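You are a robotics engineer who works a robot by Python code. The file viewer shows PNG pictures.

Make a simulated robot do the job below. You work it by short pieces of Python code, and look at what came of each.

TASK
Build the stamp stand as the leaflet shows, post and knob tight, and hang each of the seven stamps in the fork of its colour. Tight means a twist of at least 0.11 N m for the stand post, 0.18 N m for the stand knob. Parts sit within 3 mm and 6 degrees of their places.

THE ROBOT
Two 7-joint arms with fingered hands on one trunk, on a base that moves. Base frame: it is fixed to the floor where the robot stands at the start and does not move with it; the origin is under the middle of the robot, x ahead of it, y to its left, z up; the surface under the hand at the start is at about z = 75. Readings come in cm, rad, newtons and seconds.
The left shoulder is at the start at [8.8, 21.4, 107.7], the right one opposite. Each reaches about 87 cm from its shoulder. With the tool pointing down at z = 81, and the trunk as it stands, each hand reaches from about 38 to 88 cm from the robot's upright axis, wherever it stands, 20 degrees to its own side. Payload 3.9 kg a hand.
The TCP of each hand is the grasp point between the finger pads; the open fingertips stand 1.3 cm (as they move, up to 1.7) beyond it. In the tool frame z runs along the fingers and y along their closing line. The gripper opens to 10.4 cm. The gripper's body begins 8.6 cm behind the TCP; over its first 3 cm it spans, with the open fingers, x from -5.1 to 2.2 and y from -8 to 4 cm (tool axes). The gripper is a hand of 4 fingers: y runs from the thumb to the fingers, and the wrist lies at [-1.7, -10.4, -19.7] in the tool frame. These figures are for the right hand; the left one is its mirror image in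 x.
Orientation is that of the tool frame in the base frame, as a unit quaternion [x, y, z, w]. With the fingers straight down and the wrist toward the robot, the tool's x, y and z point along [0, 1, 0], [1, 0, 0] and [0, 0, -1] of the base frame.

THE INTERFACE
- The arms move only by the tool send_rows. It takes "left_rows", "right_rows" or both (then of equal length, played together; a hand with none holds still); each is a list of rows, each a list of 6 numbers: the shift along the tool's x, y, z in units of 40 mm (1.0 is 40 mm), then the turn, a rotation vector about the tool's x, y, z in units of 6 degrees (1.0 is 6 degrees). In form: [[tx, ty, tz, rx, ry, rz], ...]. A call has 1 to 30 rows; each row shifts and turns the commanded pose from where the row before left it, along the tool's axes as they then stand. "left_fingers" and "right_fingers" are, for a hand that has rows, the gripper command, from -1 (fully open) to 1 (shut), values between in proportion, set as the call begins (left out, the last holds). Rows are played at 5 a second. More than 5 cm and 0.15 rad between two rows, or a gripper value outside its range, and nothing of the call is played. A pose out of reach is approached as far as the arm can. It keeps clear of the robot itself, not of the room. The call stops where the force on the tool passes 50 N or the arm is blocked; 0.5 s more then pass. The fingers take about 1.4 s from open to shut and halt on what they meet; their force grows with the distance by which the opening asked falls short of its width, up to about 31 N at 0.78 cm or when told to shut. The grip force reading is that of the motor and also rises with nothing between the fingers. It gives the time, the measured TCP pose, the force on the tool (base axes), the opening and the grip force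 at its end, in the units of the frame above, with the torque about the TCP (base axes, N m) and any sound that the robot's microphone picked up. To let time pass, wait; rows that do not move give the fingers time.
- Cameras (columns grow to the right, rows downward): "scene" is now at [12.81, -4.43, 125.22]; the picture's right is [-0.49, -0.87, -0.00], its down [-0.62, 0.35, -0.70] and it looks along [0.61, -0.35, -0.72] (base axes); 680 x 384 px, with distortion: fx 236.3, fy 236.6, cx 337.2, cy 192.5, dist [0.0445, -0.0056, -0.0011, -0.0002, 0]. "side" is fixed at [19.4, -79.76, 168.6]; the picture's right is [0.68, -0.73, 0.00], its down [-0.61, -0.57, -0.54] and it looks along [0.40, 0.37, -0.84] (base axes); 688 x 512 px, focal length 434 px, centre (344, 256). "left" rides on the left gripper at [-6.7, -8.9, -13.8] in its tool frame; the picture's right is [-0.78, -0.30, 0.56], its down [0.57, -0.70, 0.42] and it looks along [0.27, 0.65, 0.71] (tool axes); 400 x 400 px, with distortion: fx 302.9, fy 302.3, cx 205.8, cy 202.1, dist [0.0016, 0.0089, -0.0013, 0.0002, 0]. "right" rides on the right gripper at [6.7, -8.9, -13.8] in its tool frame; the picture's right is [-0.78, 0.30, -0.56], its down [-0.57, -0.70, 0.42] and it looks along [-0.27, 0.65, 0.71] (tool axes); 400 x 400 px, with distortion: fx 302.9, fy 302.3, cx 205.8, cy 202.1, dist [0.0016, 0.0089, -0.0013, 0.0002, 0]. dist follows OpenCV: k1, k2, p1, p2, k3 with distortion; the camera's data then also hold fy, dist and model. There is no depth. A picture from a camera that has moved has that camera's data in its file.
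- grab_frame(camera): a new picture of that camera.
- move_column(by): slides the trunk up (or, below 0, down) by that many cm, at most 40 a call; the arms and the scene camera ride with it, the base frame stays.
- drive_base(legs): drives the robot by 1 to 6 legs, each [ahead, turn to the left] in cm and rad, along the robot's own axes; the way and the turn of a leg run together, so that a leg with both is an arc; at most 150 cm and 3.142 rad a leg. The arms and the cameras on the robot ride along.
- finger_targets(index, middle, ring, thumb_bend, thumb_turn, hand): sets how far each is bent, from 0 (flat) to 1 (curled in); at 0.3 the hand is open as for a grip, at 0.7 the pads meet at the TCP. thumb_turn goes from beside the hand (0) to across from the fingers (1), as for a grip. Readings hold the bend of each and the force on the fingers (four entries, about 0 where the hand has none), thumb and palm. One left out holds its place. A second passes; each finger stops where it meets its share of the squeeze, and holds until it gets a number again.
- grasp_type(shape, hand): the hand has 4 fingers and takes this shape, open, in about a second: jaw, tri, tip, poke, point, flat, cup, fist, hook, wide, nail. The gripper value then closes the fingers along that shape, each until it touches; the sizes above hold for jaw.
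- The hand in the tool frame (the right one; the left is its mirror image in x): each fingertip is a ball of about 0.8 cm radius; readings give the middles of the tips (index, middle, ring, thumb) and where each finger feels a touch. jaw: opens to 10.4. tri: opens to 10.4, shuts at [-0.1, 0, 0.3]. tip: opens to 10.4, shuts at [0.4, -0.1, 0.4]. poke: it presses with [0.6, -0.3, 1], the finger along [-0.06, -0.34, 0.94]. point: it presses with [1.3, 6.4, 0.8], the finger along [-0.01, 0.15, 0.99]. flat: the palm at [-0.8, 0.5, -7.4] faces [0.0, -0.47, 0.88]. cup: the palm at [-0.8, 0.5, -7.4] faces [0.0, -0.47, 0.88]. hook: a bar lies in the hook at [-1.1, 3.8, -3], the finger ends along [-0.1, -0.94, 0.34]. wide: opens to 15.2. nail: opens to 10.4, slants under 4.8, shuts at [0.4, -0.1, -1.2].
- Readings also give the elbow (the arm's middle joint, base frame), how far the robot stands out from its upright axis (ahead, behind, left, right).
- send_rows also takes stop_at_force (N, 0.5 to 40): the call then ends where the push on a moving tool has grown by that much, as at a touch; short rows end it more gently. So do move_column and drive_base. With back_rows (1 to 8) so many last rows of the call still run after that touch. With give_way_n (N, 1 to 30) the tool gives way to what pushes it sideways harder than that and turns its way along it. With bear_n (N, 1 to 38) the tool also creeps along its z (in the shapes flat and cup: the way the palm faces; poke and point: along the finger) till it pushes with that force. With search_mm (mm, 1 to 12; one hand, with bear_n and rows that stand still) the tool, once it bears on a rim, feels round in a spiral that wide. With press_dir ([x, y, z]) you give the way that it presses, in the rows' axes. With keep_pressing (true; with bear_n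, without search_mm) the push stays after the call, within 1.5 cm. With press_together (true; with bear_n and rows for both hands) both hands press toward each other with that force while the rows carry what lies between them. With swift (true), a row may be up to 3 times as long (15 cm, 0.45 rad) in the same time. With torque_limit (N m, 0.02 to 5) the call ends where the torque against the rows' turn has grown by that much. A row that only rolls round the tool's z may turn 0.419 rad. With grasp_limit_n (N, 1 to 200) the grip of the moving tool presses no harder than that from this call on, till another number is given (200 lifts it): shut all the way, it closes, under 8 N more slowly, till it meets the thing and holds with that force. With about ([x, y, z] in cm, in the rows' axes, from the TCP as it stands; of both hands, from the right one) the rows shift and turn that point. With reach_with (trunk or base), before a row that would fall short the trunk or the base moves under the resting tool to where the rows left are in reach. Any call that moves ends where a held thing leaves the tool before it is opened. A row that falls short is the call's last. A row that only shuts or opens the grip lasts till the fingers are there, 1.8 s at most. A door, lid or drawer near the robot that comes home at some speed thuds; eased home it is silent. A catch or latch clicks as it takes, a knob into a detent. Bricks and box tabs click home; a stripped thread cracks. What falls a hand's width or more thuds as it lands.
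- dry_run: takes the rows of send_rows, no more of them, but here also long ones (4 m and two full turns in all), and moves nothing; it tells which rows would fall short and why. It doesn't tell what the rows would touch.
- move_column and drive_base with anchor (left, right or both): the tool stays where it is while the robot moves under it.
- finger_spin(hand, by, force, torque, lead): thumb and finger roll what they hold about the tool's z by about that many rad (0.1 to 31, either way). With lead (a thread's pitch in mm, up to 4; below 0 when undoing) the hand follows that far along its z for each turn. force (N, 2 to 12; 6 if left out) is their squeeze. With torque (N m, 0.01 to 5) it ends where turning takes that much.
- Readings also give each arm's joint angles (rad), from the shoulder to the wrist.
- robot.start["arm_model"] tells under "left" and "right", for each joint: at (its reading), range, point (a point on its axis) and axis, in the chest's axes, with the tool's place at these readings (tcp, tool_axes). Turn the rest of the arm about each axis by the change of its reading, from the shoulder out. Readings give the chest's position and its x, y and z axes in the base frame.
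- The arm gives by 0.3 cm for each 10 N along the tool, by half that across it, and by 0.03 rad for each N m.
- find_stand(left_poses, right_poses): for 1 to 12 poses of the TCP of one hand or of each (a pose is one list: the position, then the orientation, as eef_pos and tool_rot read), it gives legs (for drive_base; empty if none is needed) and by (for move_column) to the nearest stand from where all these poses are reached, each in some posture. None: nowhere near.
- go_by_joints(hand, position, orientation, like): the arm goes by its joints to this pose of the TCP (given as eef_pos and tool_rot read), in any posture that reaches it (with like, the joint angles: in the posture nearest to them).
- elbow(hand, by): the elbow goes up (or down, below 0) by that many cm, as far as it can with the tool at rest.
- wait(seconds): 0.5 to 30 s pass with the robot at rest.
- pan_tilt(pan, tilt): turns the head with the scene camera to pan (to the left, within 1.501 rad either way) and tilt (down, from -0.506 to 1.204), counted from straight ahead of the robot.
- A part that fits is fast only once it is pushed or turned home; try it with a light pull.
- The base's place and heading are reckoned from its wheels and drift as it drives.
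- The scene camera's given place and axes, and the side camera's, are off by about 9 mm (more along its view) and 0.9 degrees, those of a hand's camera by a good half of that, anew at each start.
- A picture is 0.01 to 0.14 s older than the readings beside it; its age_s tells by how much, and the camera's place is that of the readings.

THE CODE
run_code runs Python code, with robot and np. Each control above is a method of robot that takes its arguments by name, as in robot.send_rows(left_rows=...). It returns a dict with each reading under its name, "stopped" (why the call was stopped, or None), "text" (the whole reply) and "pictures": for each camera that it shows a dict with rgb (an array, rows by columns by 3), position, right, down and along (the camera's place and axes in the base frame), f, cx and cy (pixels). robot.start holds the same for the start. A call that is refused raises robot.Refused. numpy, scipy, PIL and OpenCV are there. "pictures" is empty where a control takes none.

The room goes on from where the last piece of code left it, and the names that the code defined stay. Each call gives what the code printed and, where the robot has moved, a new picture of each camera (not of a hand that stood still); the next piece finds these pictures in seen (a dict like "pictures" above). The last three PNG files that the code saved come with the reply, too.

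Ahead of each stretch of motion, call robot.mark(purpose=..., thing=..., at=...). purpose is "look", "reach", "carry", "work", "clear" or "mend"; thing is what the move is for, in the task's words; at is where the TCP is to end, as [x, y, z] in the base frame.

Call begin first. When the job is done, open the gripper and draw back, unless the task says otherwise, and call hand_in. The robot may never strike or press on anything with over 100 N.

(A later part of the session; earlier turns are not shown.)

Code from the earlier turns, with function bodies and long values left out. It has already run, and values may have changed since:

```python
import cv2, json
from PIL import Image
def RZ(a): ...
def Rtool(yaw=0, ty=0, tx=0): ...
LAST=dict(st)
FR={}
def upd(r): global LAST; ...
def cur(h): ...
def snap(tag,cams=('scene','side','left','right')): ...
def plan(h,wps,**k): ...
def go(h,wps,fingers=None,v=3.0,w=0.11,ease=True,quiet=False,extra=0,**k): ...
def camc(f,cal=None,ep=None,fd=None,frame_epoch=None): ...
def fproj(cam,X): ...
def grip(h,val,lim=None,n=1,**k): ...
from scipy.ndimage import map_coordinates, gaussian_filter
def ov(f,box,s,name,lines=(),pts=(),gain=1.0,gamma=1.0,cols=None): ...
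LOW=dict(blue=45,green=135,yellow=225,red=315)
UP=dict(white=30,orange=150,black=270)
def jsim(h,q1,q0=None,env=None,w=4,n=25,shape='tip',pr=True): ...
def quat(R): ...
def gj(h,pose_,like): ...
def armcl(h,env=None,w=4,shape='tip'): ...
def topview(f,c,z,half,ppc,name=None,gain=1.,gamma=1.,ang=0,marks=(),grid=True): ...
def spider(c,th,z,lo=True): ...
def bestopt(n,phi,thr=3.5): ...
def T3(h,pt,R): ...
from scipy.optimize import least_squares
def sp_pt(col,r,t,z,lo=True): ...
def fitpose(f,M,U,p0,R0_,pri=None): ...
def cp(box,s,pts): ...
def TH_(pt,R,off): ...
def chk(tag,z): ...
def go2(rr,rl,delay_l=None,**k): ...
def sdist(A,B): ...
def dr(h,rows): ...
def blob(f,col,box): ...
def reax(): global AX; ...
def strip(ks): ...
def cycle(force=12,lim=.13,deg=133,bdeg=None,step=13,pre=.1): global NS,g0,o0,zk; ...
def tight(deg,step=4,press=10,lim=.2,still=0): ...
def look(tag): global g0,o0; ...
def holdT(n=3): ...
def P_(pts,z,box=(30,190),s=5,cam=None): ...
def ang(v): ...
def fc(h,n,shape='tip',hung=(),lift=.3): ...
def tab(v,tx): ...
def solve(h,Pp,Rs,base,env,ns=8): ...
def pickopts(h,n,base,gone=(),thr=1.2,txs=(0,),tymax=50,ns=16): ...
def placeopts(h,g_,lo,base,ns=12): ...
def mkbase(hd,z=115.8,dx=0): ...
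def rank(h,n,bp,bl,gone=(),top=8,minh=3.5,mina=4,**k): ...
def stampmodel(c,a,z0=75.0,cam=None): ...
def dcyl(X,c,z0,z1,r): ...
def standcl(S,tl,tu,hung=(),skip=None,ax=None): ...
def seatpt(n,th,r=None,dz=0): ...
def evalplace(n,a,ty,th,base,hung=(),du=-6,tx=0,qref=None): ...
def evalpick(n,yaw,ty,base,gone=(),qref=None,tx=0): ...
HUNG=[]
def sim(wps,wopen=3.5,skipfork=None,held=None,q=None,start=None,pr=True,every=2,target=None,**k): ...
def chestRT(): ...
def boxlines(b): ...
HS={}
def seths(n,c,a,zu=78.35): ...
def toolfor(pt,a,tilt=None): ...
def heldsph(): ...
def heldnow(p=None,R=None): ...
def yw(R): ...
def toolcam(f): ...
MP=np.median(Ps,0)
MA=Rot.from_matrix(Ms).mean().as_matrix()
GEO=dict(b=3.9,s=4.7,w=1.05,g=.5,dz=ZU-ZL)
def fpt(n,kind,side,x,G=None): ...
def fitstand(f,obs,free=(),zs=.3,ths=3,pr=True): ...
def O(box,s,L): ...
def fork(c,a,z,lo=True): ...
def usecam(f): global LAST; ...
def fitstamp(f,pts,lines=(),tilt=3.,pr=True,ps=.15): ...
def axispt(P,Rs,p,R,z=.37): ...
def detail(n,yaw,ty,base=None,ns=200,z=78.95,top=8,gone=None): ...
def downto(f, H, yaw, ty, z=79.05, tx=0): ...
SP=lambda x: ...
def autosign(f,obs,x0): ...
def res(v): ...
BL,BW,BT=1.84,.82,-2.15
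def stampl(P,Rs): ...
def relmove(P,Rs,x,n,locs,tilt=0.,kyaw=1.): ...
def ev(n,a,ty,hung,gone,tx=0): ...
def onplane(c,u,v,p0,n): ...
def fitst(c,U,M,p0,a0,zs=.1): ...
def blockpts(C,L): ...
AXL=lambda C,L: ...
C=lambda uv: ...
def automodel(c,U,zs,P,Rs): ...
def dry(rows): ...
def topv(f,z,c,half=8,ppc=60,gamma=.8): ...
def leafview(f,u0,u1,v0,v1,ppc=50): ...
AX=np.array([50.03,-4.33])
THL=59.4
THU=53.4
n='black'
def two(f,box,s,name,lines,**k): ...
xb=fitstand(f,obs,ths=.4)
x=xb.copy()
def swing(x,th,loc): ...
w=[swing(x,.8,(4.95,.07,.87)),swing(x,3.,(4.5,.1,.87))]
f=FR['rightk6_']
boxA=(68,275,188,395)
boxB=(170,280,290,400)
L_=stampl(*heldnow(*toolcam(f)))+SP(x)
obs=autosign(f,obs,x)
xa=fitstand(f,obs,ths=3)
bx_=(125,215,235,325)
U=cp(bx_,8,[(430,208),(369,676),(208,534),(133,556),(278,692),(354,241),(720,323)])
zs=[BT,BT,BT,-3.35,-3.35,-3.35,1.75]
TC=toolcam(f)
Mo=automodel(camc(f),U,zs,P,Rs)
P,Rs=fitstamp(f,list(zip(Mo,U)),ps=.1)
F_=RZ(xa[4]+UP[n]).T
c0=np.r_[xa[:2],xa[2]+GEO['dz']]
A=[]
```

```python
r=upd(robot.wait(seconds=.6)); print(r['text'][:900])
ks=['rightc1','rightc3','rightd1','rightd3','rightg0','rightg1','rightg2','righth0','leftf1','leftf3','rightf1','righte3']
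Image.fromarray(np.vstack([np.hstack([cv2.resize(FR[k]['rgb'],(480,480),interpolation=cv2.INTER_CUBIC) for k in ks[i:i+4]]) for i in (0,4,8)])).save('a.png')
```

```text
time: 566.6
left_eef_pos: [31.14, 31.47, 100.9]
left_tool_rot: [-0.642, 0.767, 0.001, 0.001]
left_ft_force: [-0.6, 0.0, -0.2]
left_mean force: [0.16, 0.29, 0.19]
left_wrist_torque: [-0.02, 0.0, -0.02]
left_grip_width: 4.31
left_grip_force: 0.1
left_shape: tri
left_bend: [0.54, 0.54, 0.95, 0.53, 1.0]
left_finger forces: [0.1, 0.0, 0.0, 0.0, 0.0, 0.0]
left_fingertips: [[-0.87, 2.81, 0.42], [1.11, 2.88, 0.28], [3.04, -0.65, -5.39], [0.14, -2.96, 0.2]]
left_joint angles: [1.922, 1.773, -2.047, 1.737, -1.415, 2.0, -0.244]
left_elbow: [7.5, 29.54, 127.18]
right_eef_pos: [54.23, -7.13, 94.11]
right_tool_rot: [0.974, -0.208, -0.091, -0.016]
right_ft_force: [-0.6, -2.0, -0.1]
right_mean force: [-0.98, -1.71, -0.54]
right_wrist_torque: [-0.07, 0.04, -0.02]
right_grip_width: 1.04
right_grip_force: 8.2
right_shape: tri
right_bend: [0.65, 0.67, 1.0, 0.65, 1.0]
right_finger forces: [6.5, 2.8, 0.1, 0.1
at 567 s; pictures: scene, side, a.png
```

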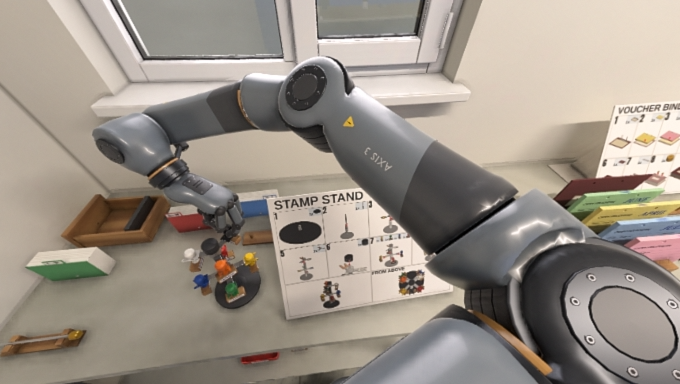

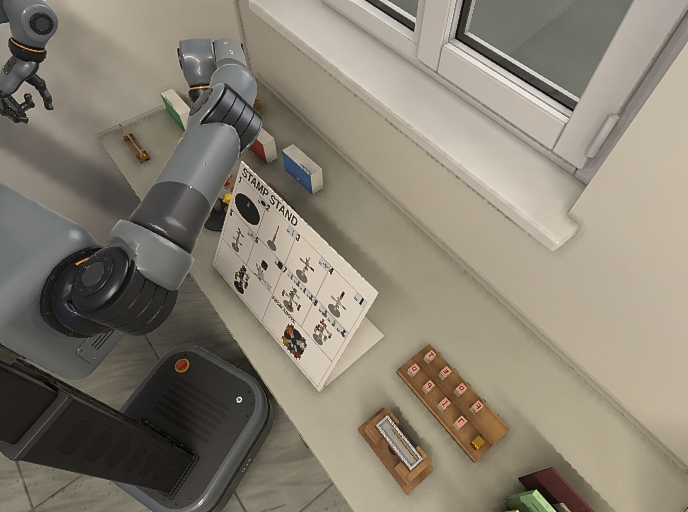

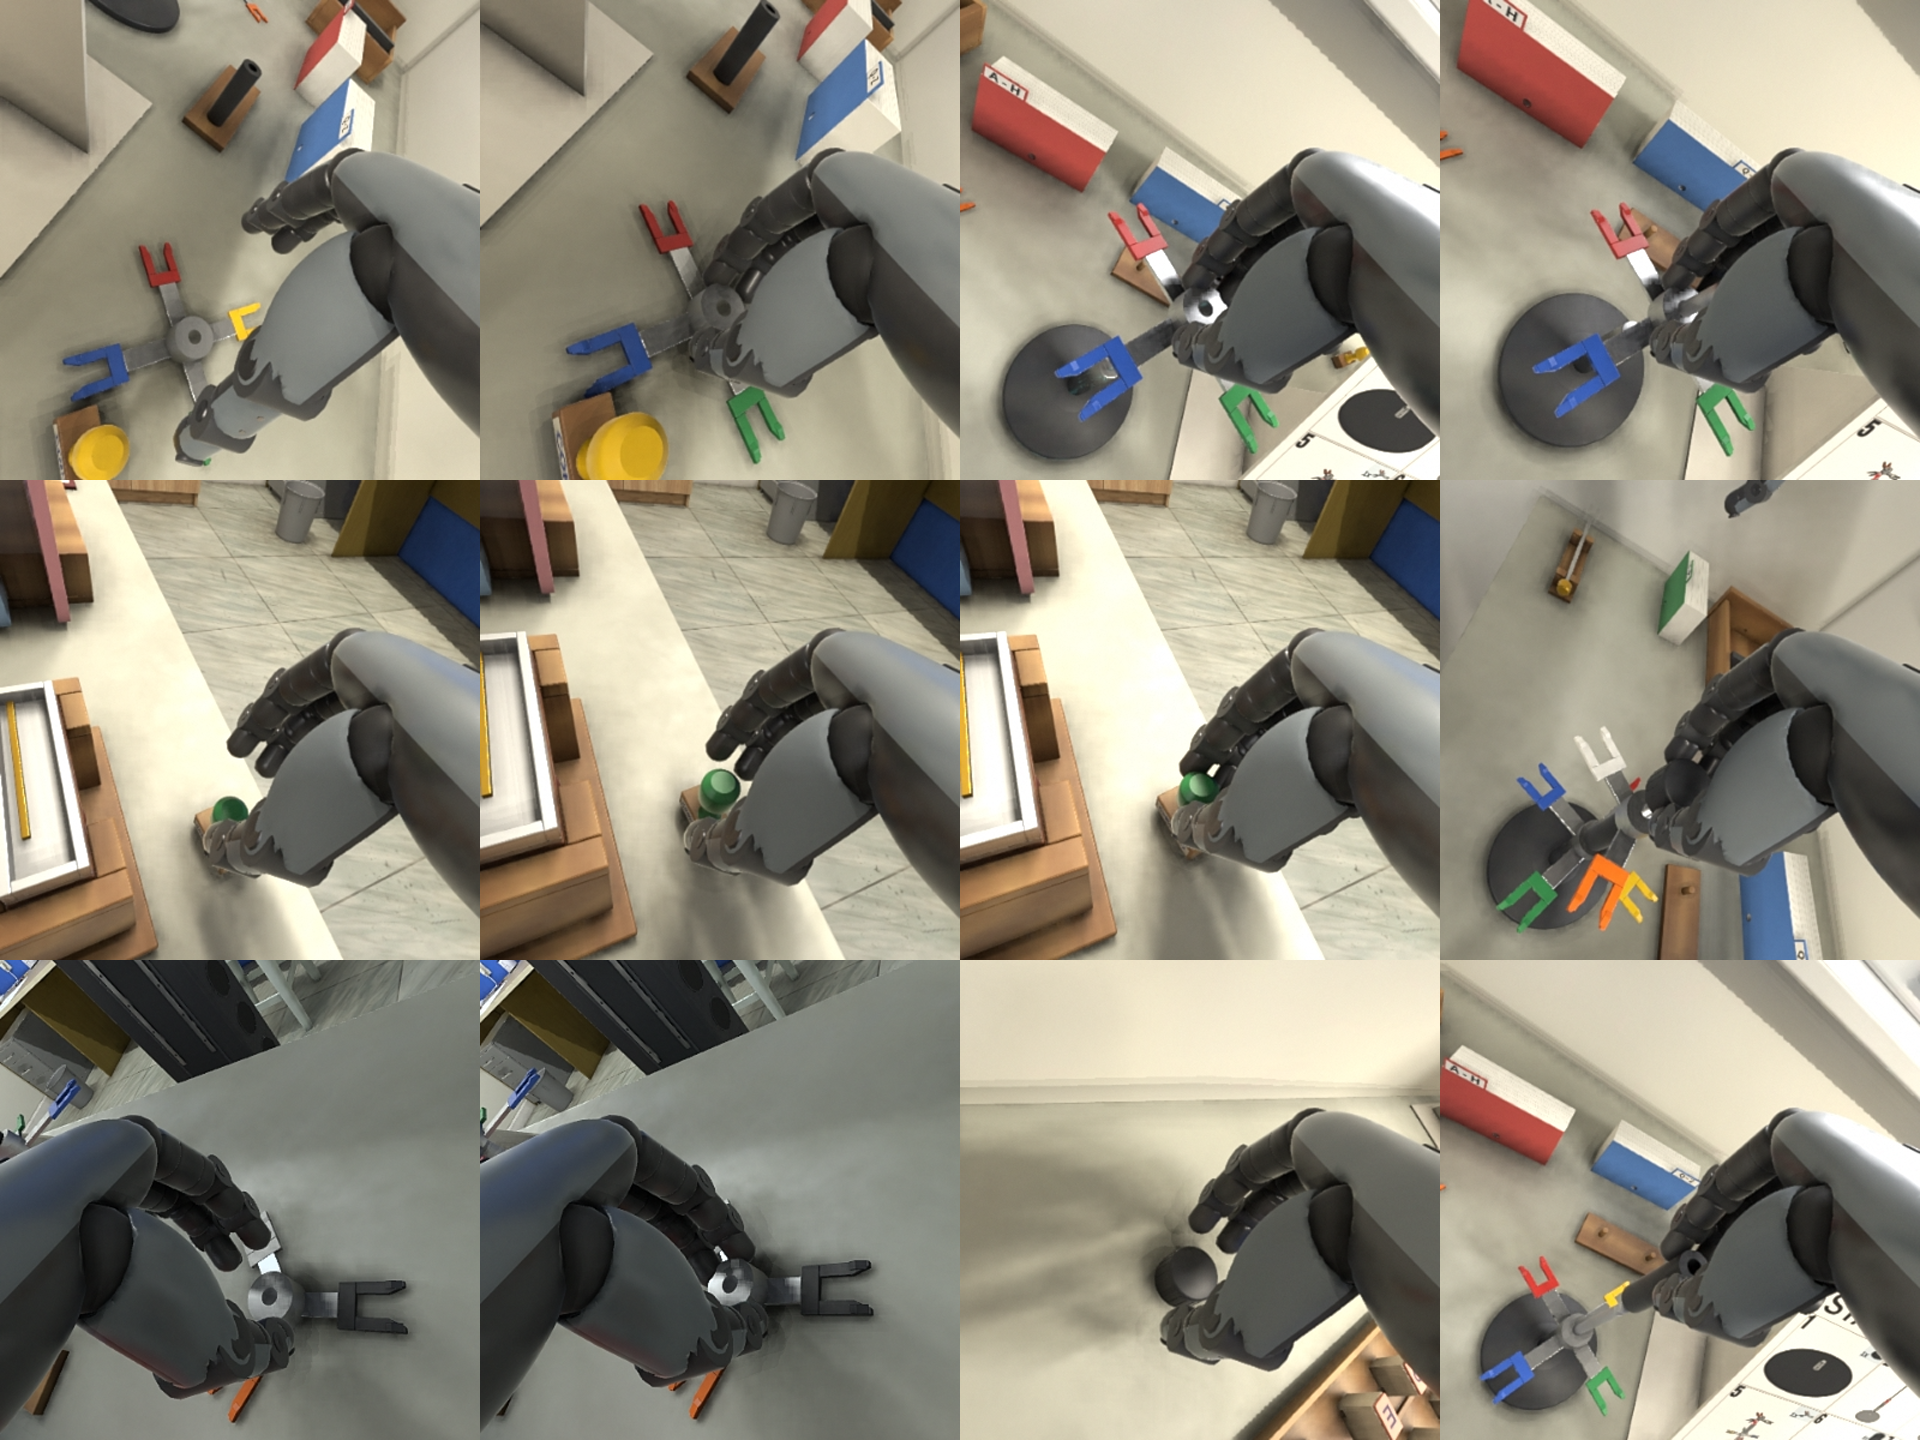

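```python
def grabavg(cam,n=6):
    fs=[robot.grab_frame(camera=cam) for _ in range(n)]
    fs=[q_['pictures'][cam] if 'pictures' in q_ else q_ for q_ in fs]
    g=dict(fs[0]); g['rgb']=np.mean([q_['rgb'] for q_ in fs],0).round().astype(np.uint8); return g
def shiftp(A,B,c,h):
    a=A['rgb'].astype(np.float32); b=B['rgb'].astype(np.float32)
    yy,xx=np.mgrid[c[1]-h:c[1]+h+1,c[0]-h:c[0]+h+1].astype(float)
    a=gaussian_filter(a,(.7,.7,0)); b=gaussian_filter(b,(.7,.7,0))
    ta=np.stack([a[yy.astype(int),xx.astype(int),i] for i in range(3)],-1)
    def res(v_):
        tb=np.stack([map_coordinates(b[...,i],[yy+v_[1],xx+v_[0]],order=3) for i in range(3)],-1)
        return ((tb*v_[2]+v_[3])-ta).ravel()
    return least_squares(res,[0,0,1,0],diff_step=None,x_scale=[1,1,.1,10],loss='soft_l1',f_scale=6,jac='3-point').x[:2]
regs={'orangehead':((221,265),7),'orangeblk':((226,277),7),'whitehead':((189,253),7),'whiteblk':((194,267),6),'knob':((207,246),8),'blue':((200,281),8),'yellow':((250,260),8),'green':((233,292),8),'base':((255,290),8),'leaf':((300,232),12),'tray':((130,220),15)}
FR['scenek6b']=grabavg('scene')
for k,(c_,h_) in regs.items():
    print('%-10s'%k,*[shiftp(FR['scenek4_'],FR['scene'+t_],c_,h_).round(2) for t_ in ('k5_','k6_','k6b')])
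cam=camc(FR['scenek4_'])
for nm_,r_,z_ in (('orange',4.3,93.3),('white',4.3,93.3)):
    a_=UP[nm_]+THU; print(nm_,'px per deg',(fproj(cam,np.array([np.r_[AX+r_*RZ(a_+1)[:2,0],z_]]))-fproj(cam,np.array([np.r_[AX+r_*RZ(a_)[:2,0],z_]]))).round(3))
```

```text
orangehead [ 0.19 -0.06] [ 0.47 -0.5 ] [ 0.5  -0.48]
orangeblk  [0.02 0.05] [ 0.32 -0.4 ] [ 0.31 -0.38]
whitehead  [-0.07  0.25] [-0.07  0.34] [-0.17  0.47]
whiteblk   [-0.01 -0.01] [-0.06  0.28] [-0.11  0.37]
knob       [ 0.16 -0.2 ] [ 0.01 -0.32] [-0.06 -0.34]
blue       [ 0.07 -0.08] [ 0.01 -0.03] [0.01 0.01]
yellow     [ 0.01 -0.1 ] [-0.11 -0.38] [-0.19 -0.34]
green      [0.01 0.01] [ 0.07 -0.31] [ 0.07 -0.31]
base       [ 0.12 -0.11] [ 0.03 -0.31] [-0.04 -0.26]
leaf       [ 0.08 -0.03] [-0.12 -0.03] [-0.16 -0.02]
tray       [ 0.09 -0.07] [ 0.03 -0.03] [ 0.01 -0.02]
orange px per deg [[ 0.39 -0.23]]
white px per deg [[-0.11  0.33]]
at 567 s; pictures: none, as the robot has not moved
```

```python
p,R=cur('right'); Fk=RZ(UP[n]+55.); D=RZ(-1.5); o_=R@HS['p']
w=[(p+Fk@np.array([-.1,-.2,-.04])+o_-RZ(-.8)@o_,RZ(-.8)@R),(p+Fk@np.array([-.37,-.24,-.09])+o_-D@o_,D@R)]
r=go('right',w,v=.2,stop_at_force=4.5,extra=2); print(r['right_mean force'] if 'right_mean force' in r else '')
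snap('k7_',('right',)); f=FR['rightk7_']; FR['scenek7_']=grabavg('scene')
for k,(c_,h_) in regs.items(): print('%-10s'%k,shiftp(FR['scenek4_'],FR['scenek7_'],c_,h_).round(2))
boxA=(65,272,185,392); boxB=(165,280,285,400)
xx=x.copy(); xx[4]=55
L_=stampl(*heldnow(*toolcam(f)))+SP(xx)
two(f,boxA,7.5,'a.png',L_,gamma=.8); two(f,boxB,7.5,'b.png',L_,gamma=.8)
two(f,(125,215,235,325),8,'c.png',L_,gamma=.7)
```

```text
right t 568.2 pos [53.86 -7.03 93.99] z [-0.167, 0.073, -0.983] yaw -115.5 F [-0.1, 0.2, -0.7] T [0.0, 0.02, -0.04] w 1.02 gf 7.3 stop None
   tips [[0.76, 1.3, 0.5], [-1.07, 1.31, 0.27], [-2.98, -0.35, -6.46], [0.0, -1.53, 0.3]] ff [6.0, 1.8, 0.1, 0.1, 7.1, 0.0] q [1.798, 0.312, -1.916, 0.908, -0.867, 1.902, -0.148] chest [5.96, -21.22, 115.75]
[-0.2, 0.4, -0.01]
orangehead [ 0.67 -0.48]
orangeblk  [ 0.47 -0.35]
whitehead  [-0.06  0.38]
whiteblk   [0.08 0.18]
knob       [ 0.15 -0.34]
blue       [ 0.1  -0.03]
yellow     [-0.12 -0.49]
green      [ 0.22 -0.31]
base       [ 0.09 -0.2 ]
leaf       [ 0.05 -0.02]
tray       [ 0.08 -0.04]
at 568 s; pictures: scene, right, side, a.png, b.png, c.png
```

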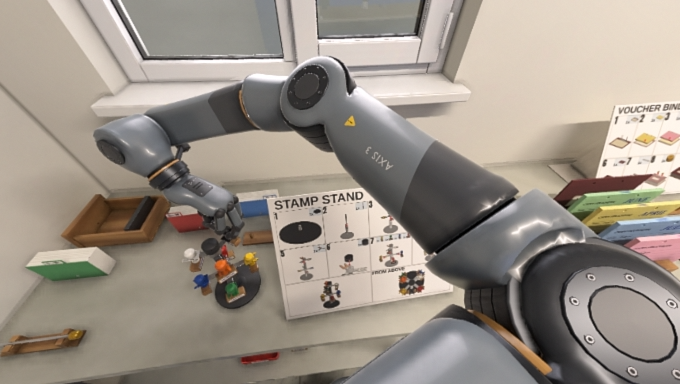

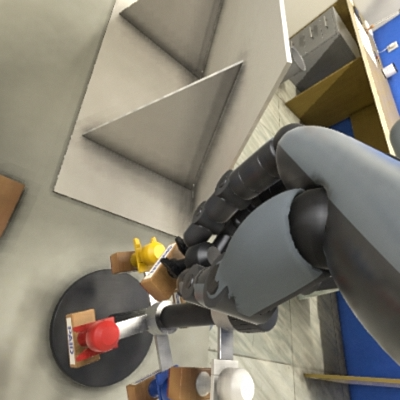

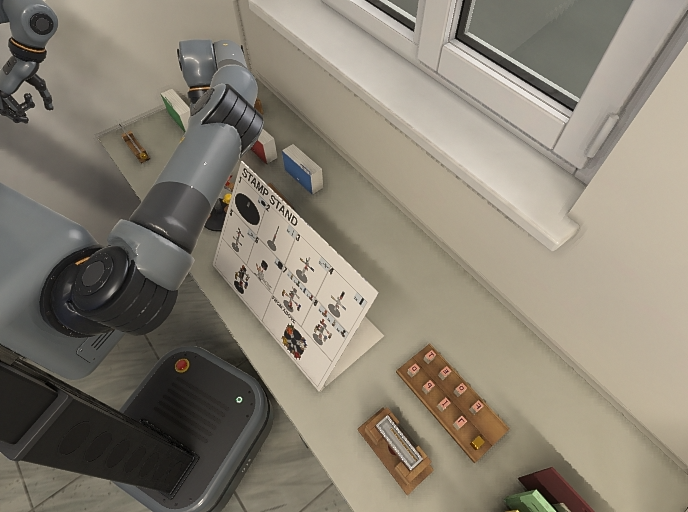

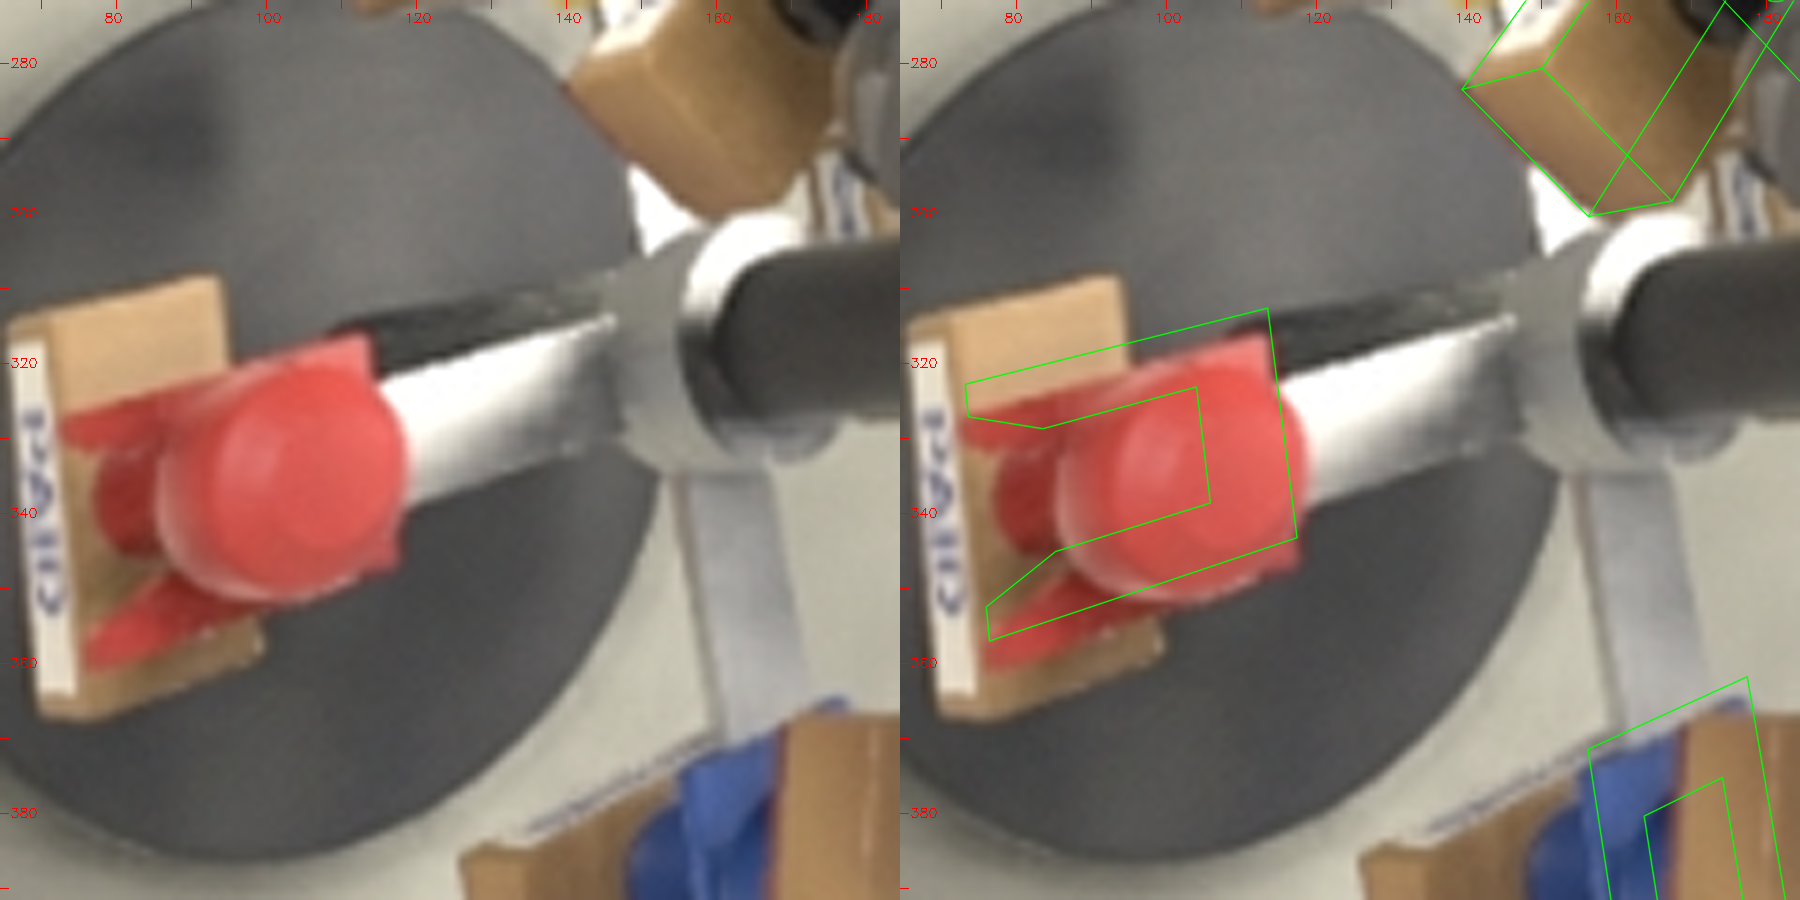

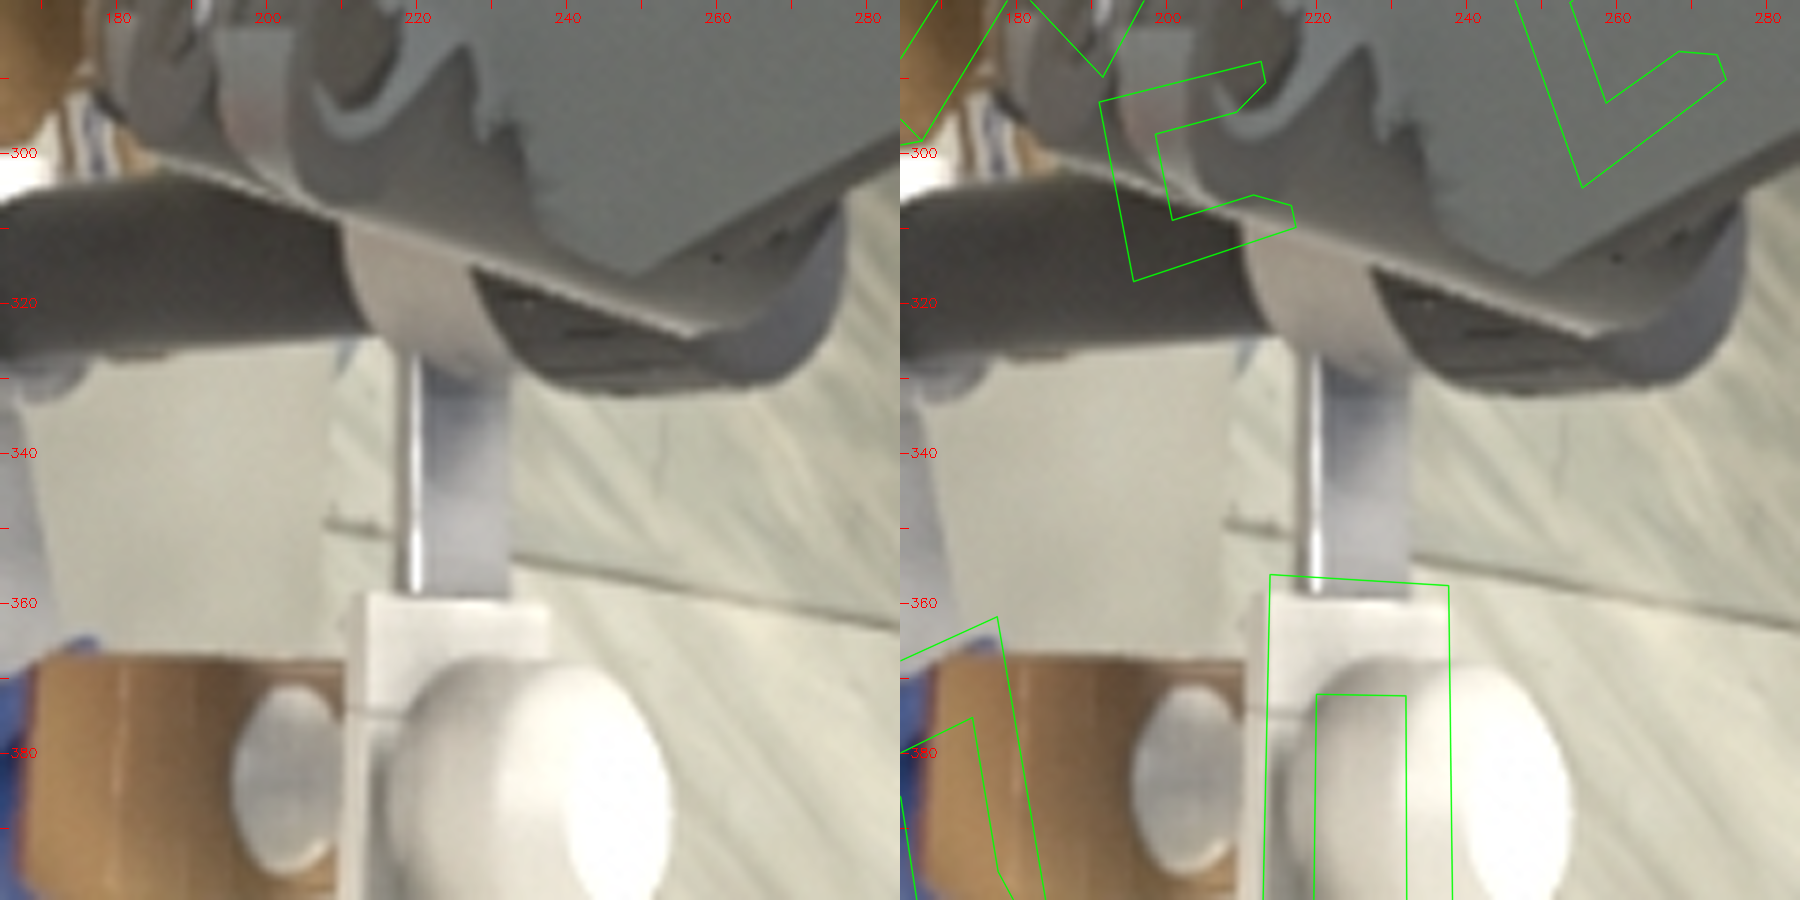

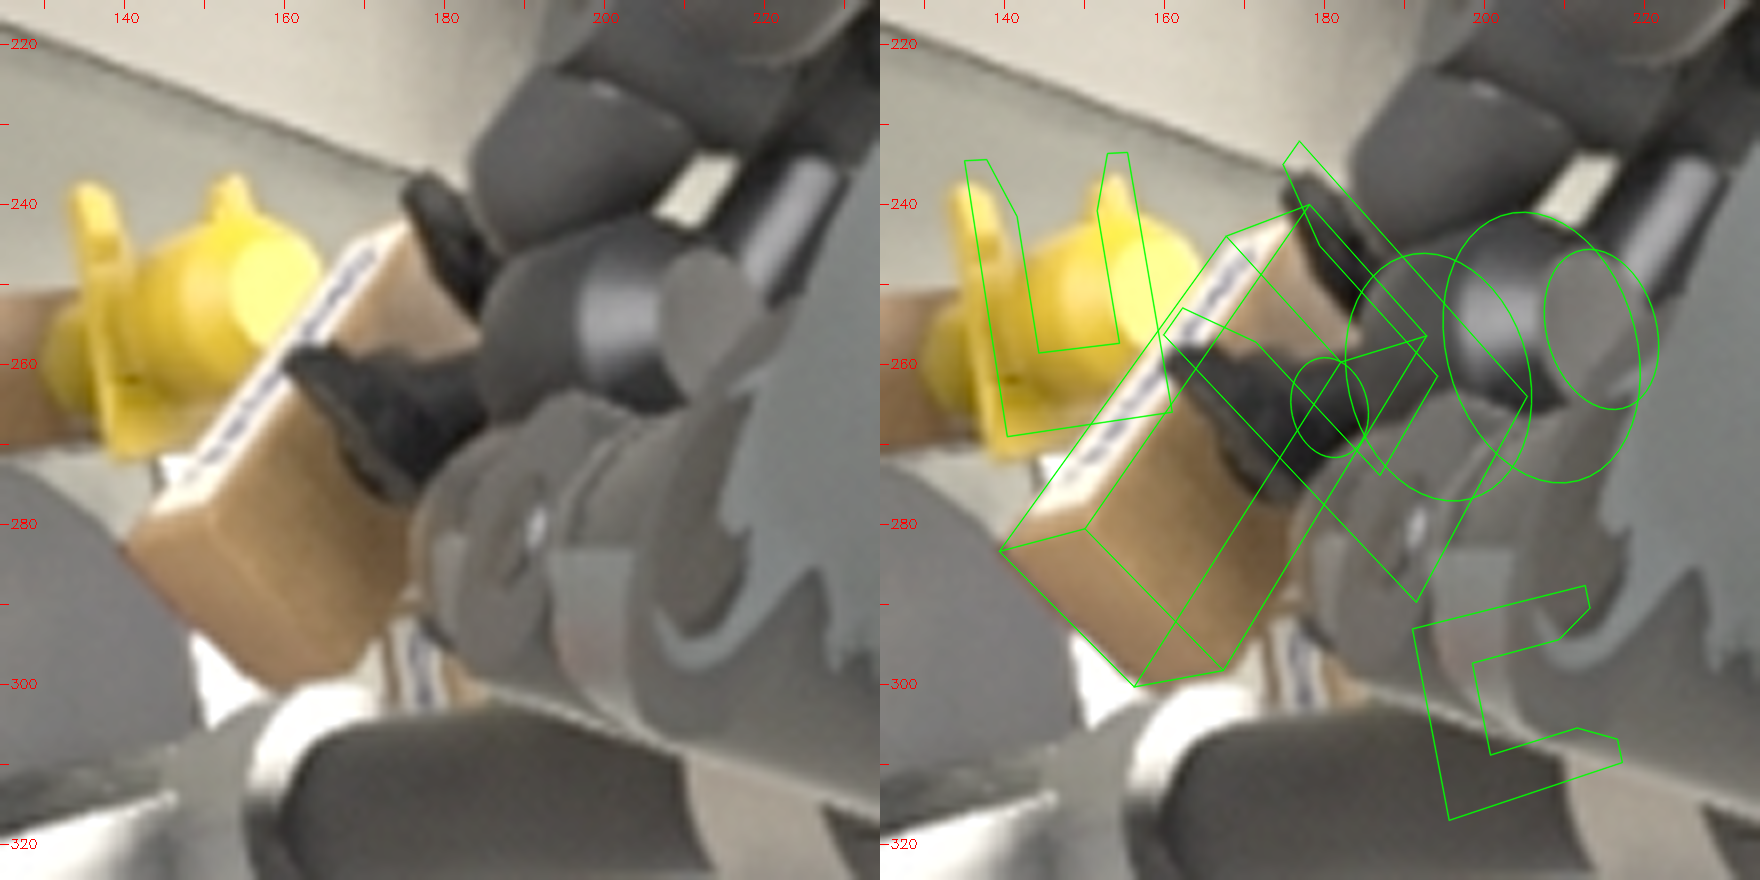

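```python
cam=camc(FR['scenek4_'])
def jac(X):
    X=np.array(X,float); u=fproj(cam,X[None])[0]; d=X[:2]-AX
    return np.array([fproj(cam,(X+e)[None])[0]-u for e in ([.1,0,0],[0,.1,0],np.r_[-d[1],d[0],0]*np.radians(1))]).T*[10,10,1]
pts3={'orangehead':('orange',4.3,93.2),'orangeblk':('orange',4.6,89.9),'whitehead':('white',4.3,93.2),'whiteblk':('white',4.3,89.7),'blue':('blue',5.3,85.2),'yellow':('yellow',5.3,85.2),'green':('green',5.3,84.5)}
def relrot(A,B):
    bg=(shiftp(A,B,*regs['leaf'])+shiftp(A,B,*regs['tray']))/2; rows_=[];y_=[]
    for k,(c_,h_) in regs.items():
        if k in pts3:
            m,r_,z_=pts3[k]; J=jac(seatpt(m,THL if m in LOW else THU,r_)*[1,1,0]+[0,0,z_]); up=m not in LOW
            J=np.c_[J[:,:2],J[:,2]*(not up),J[:,2]*up]
        elif k=='knob': J=np.c_[jac(np.r_[AX,95])[:,:2],np.zeros((2,2))]
        else: continue
        rows_.append(J); y_.append(shiftp(A,B,c_,h_)-bg)
    A_=np.vstack(rows_); y_=np.hstack(y_); s_=np.linalg.lstsq(A_,y_,rcond=None)[0]; e=y_-A_@s_
    print('dx,dy,dL,dU',s_.round(2),'sd',(np.sqrt(np.diag(np.linalg.inv(A_.T@A_)))*e.std()*1.15).round(2),'rel %.2f'%(s_[3]-s_[2]))
for a_,b_ in (('k4_','k5_'),('k4_','k6b'),('k4_','k7_'),('k1_','k7_'),('k5_','k7_')): relrot(FR['scene'+a_],FR['scene'+b_])
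obs=O(boxA,7.5,[('red','b',1,(369,333)),('red','b',1,(399,567)),('blue','b',1,(846,696)),('blue','b',1,(680,770))])+O(boxB,7.5,[('white','b',1,(367,593)),('white','b',1,(549,604)),('white','s',1,(363,711))])
obs=autosign(f,obs,x); xa=fitstand(f,obs,ths=3)
U=cp(bx_,8,[(357,677),(201,523),(124,546),(266,693),(356,240),(713,327)]); zs=[BT,BT,-3.35,-3.35,-3.35,1.75]
TC=toolcam(f); P,Rs=heldnow(*TC); Mo=automodel(camc(f),U,zs,P,Rs)
P,Rs=fitstamp(f,list(zip(Mo,U)),ps=.1)
F_=RZ(xa[4]+UP[n]).T; c0=np.r_[xa[:2],xa[2]+GEO['dz']]
print('head',(F_@(P-c0)).round(2),'axis',(F_@Rs[:,2]).round(3),'long',(F_@Rs[:,0]).round(3))
two(f,(155,225,210,280),16,'c.png',stampl(P,Rs)+SP(xa),gamma=.55)
```

```text
dx,dy,dL,dU [-0.    0.01 -0.03  0.24] sd [0.01 0.01 0.16 0.14] rel 0.27
dx,dy,dL,dU [0.03 0.   0.5  1.38] sd [0.01 0.01 0.16 0.14] rel 0.89
dx,dy,dL,dU [0.04 0.   0.56 1.26] sd [0.01 0.01 0.17 0.15] rel 0.70
dx,dy,dL,dU [ 0.04 -0.02  0.54  1.18] sd [0.02 0.02 0.41 0.36] rel 0.63
dx,dy,dL,dU [ 0.04 -0.01  0.59  1.07] sd [0.01 0.01 0.1  0.09] rel 0.48
x [50.2  -4.2  84.64 59.87 54.76] sd [0.07 0.01 0.1  0.33 0.68] res [-0.3 -0.4 -0.2 -1.   0.2 -0.5  1.2 -0.4 -0.1  0.6 -0.6  0.5  0.   0.7]
dP [ 0.02 -0.    0.01] dR [ 0.3  2.2 -0.7] sd [0.05 0.02 0.06] [0.4 0.5 0.6] res [-2.4 -1.5  1.4  1.5  0.6  1.7 -0.8 -1.1  0.7  0.   0.5 -0.5]
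head [ 4.39 -0.06  0.87] axis [0.04 0.02 1.  ] long [ 0.02  1.   -0.02]
at 568 s; pictures: c.png
```

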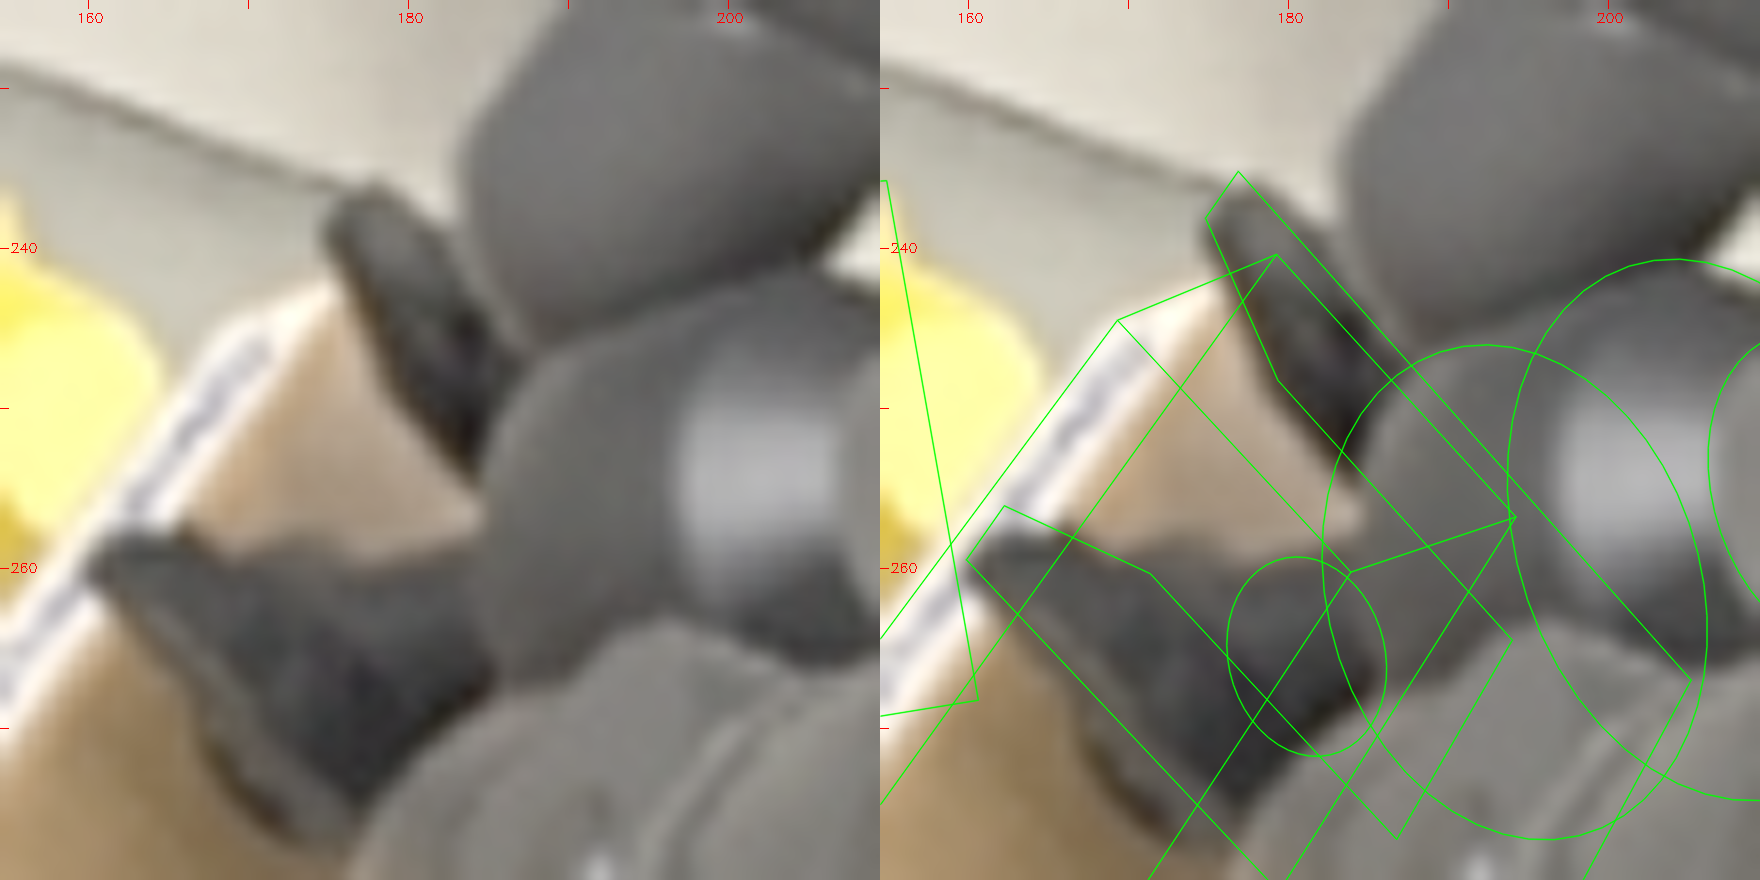

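```python
robot.mark(purpose='clear',thing='black stamp',at=[float(a) for a in cur('right')[0]+[0,0,3]])
r=grip('right',.5,n=3)
snap('k8_',('right',)); f=FR['rightk8_']; FR['scenek8_']=grabavg('scene')
relrot(FR['scenek4_'],FR['scenek8_'])
c0=np.r_[xa[:2],xa[2]+GEO['dz']]; phi=xa[4]+UP[n]
two(f,(115,215,225,325),8,'c.png',stampl(c0+RZ(phi)@np.array([4.3,0,0]),RZ(phi-90))+SP(xa),gamma=.7)
```

```text
right t 569.8 pos [53.87 -7.04 93.99] z [-0.167, 0.073, -0.983] yaw -115.5 F [-0.1, 0.0, 0.1] T [0.01, -0.03, 0.02] w 2.69 gf 0.0 stop None
   tips [[0.93, 2.08, 0.36], [-1.1, 2.02, 0.35], [-3.05, -0.68, -5.33], [-0.02, -2.17, 0.25]] ff [0.0, 0.0, 0.1, 0.0, 0.1, 0.0] q [1.798, 0.314, -1.916, 0.908, -0.867, 1.902, -0.148] chest [5.96, -21.22, 115.75]
dx,dy,dL,dU [ 0.04 -0.01  0.49  1.21] sd [0.01 0.01 0.14 0.12] rel 0.72
at 570 s; pictures: scene, right, side, c.png
```

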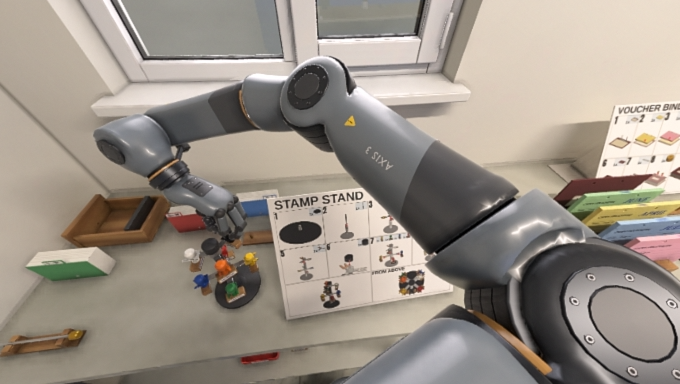

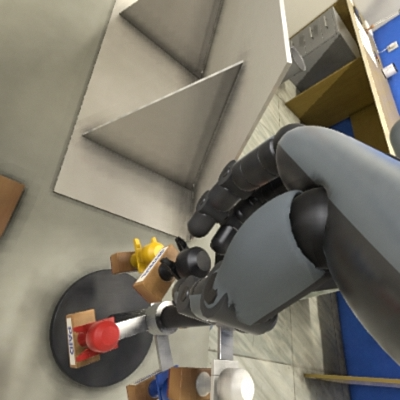

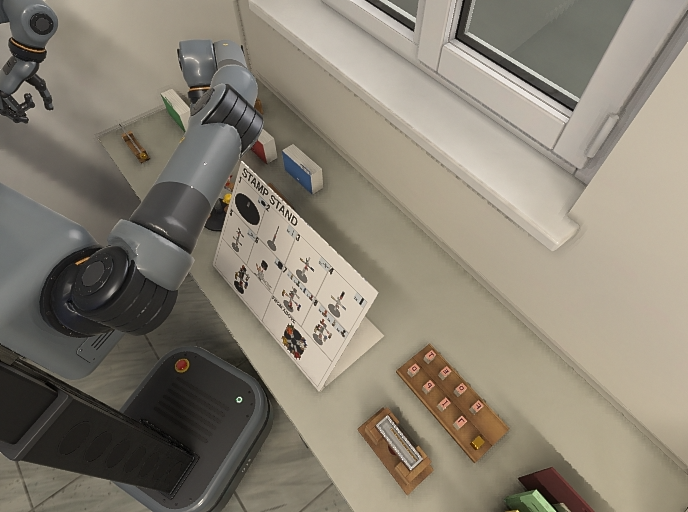

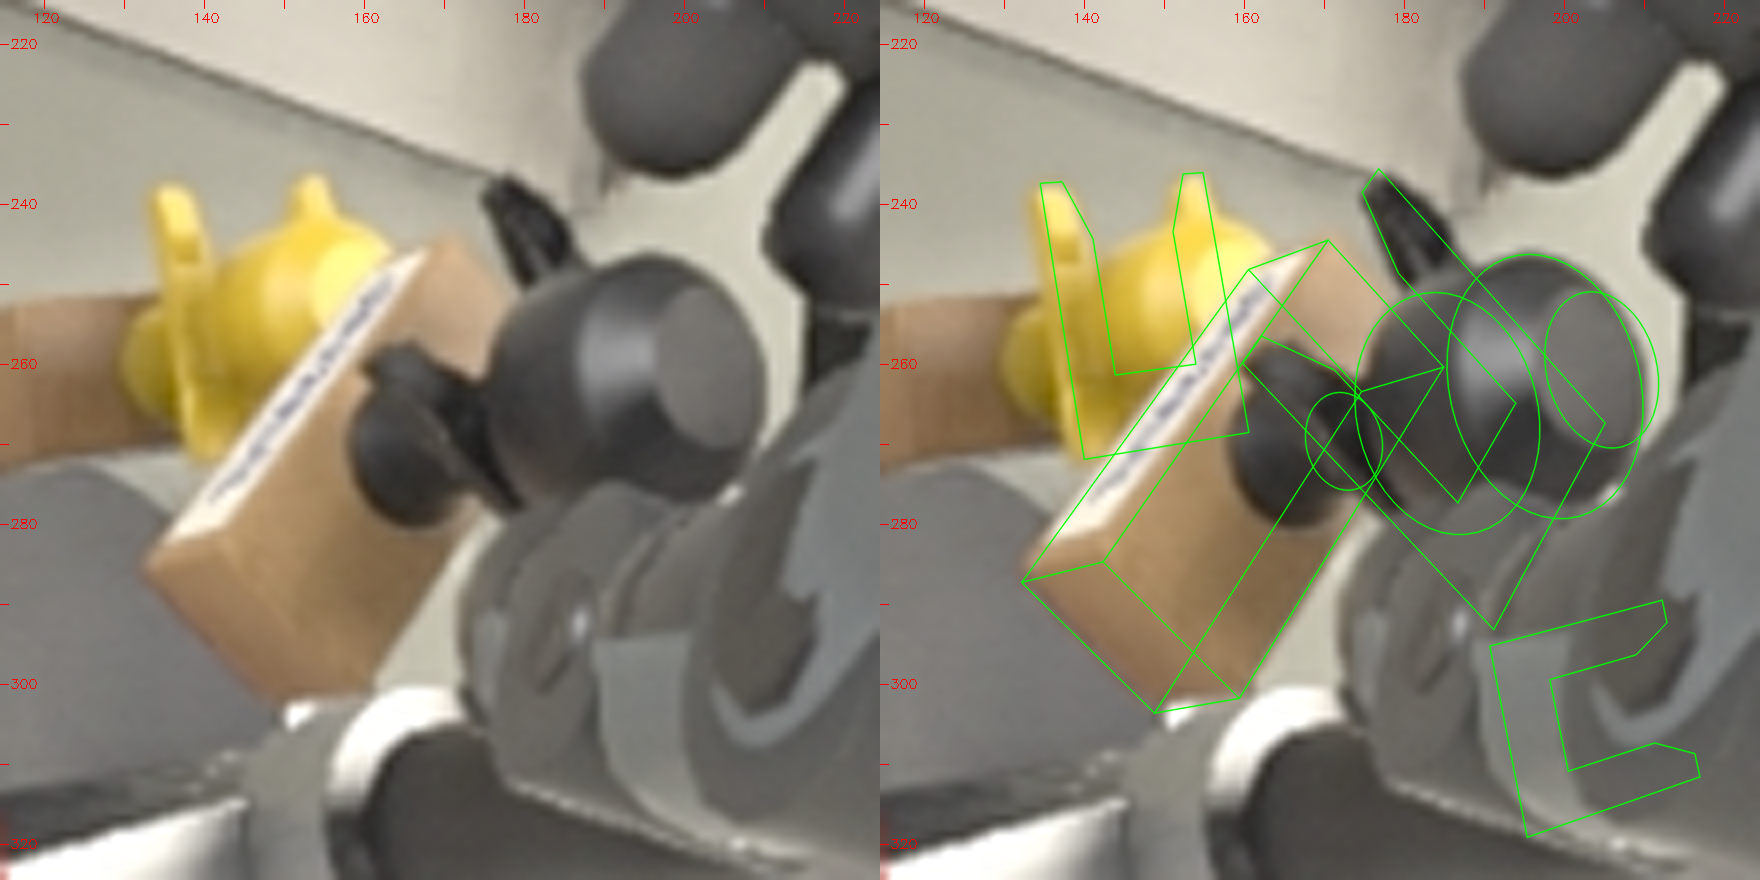

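```python
if 'black' not in HUNG: HUNG.append('black')
THL=59.9; THU=54.7
p,R=cur('right')
wps=[(p+[0,0,1.9],R),(p+[0,.3,5],R),T3('right',[50,-3.5,104],Rtool(248,-8)),T3('right',[41,2,107.5],Rtool(255,-6))]
o=sim(wps,3.0,v=2.6,w=.1,every=1)
rows=plan('right',wps,v=2.6,w=.1); print(robot.dry_run(right_rows=rows)['text'][:300])
pe,Re=wps[-1]; cpos=pe+Re@MP; Ac=Re@MA
for X in (np.r_[AX,75],np.r_[AX,85],np.r_[AX,96]):
    d=Ac.T@(X-cpos); print((d[:2]/d[2]*303+[206,202]).round())
```

```text
[53.9 -7.  94.8] [ 1.81  0.31 -1.91  0.9  -0.86  1.91 -0.15] e0.0 arm 13.7 leaf hand 4.6 leaf st 0.6 sblack 
[53.9 -7.  96.7] [ 1.83  0.33 -1.9   0.91 -0.85  1.94 -0.15] e0.0 arm 15.1 leaf hand 4.6 leaf st 1.8 sblack 
[53.9 -6.7 99.2] [ 1.88  0.33 -1.9   0.9  -0.83  1.98 -0.15] e0.0 arm 17.0 leaf hand 4.9 leaf st 3.9 knob 
[ 53.   -5.8 101.4] [ 1.96  0.32 -1.96  0.91 -0.75  1.98 -0.17] e0.0 arm 19.1 leaf hand 6.3 leaf st 5.4 knob 
[ 51.4  -4.5 103.3] [ 2.04  0.29 -2.    0.93 -0.68  1.98 -0.16] e0.0 arm 21.3 leaf hand 8.6 leaf st 6.8 knob 
[ 49.7  -3.2 104.7] [ 2.09  0.26 -2.01  0.94 -0.63  1.98 -0.15] e0.0 arm 23.0 leaf hand 10.7 leaf st 8.1 knob 
[ 47.9  -2.  105.8] [ 2.15  0.22 -2.03  0.95 -0.58  1.98 -0.15] e0.0 arm 24.6 leaf hand 12.8 leaf st 9.2 knob 
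[ 45.9  -0.7 106.7] [ 2.2   0.19 -2.04  0.96 -0.54  1.98 -0.14] e0.0 arm 26.1 leaf hand 15.1 leaf st 10.5 knob 
[ 43.7   0.6 107.5] [ 2.25  0.15 -2.03  0.96 -0.5   1.98 -0.13] e0.0 arm 27.6 leaf hand 17.5 leaf st 12.0 knob 
[ 42.    1.5 107.8] [ 2.28  0.12 -2.02  0.96 -0.48  1.98 -0.12] e0.0 arm 28.3 leaf hand 19.2 leaf st 13.2 knob 
[ 41.1   2.  107.8] [ 2.29  0.1  -2.01  0.96 -0.47  1.98 -0.11] e0.0 arm 28.5 leaf hand 20.0 leaf st 13.8 knob 
11 rows; max err 0.02 minq2 0.10 arm 13.7 leaf hand 4.6 leaf stand 0.6 sblack obj 99.0 
right hand would fall short: row 11 (row 11: the arm would meet the robot's body; short by 0.4 cm and 0.0 rad; the last pose is in reach with the trunk moved by 5.0 cm; with reach_with the robot looks for a place from which the rows are in reach)
right fingertips at the last pose, as now bent (base 
[ -4. 252.]
[ 12. 229.]
[ 39. 188.]
at 570 s; pictures: scene, side
```

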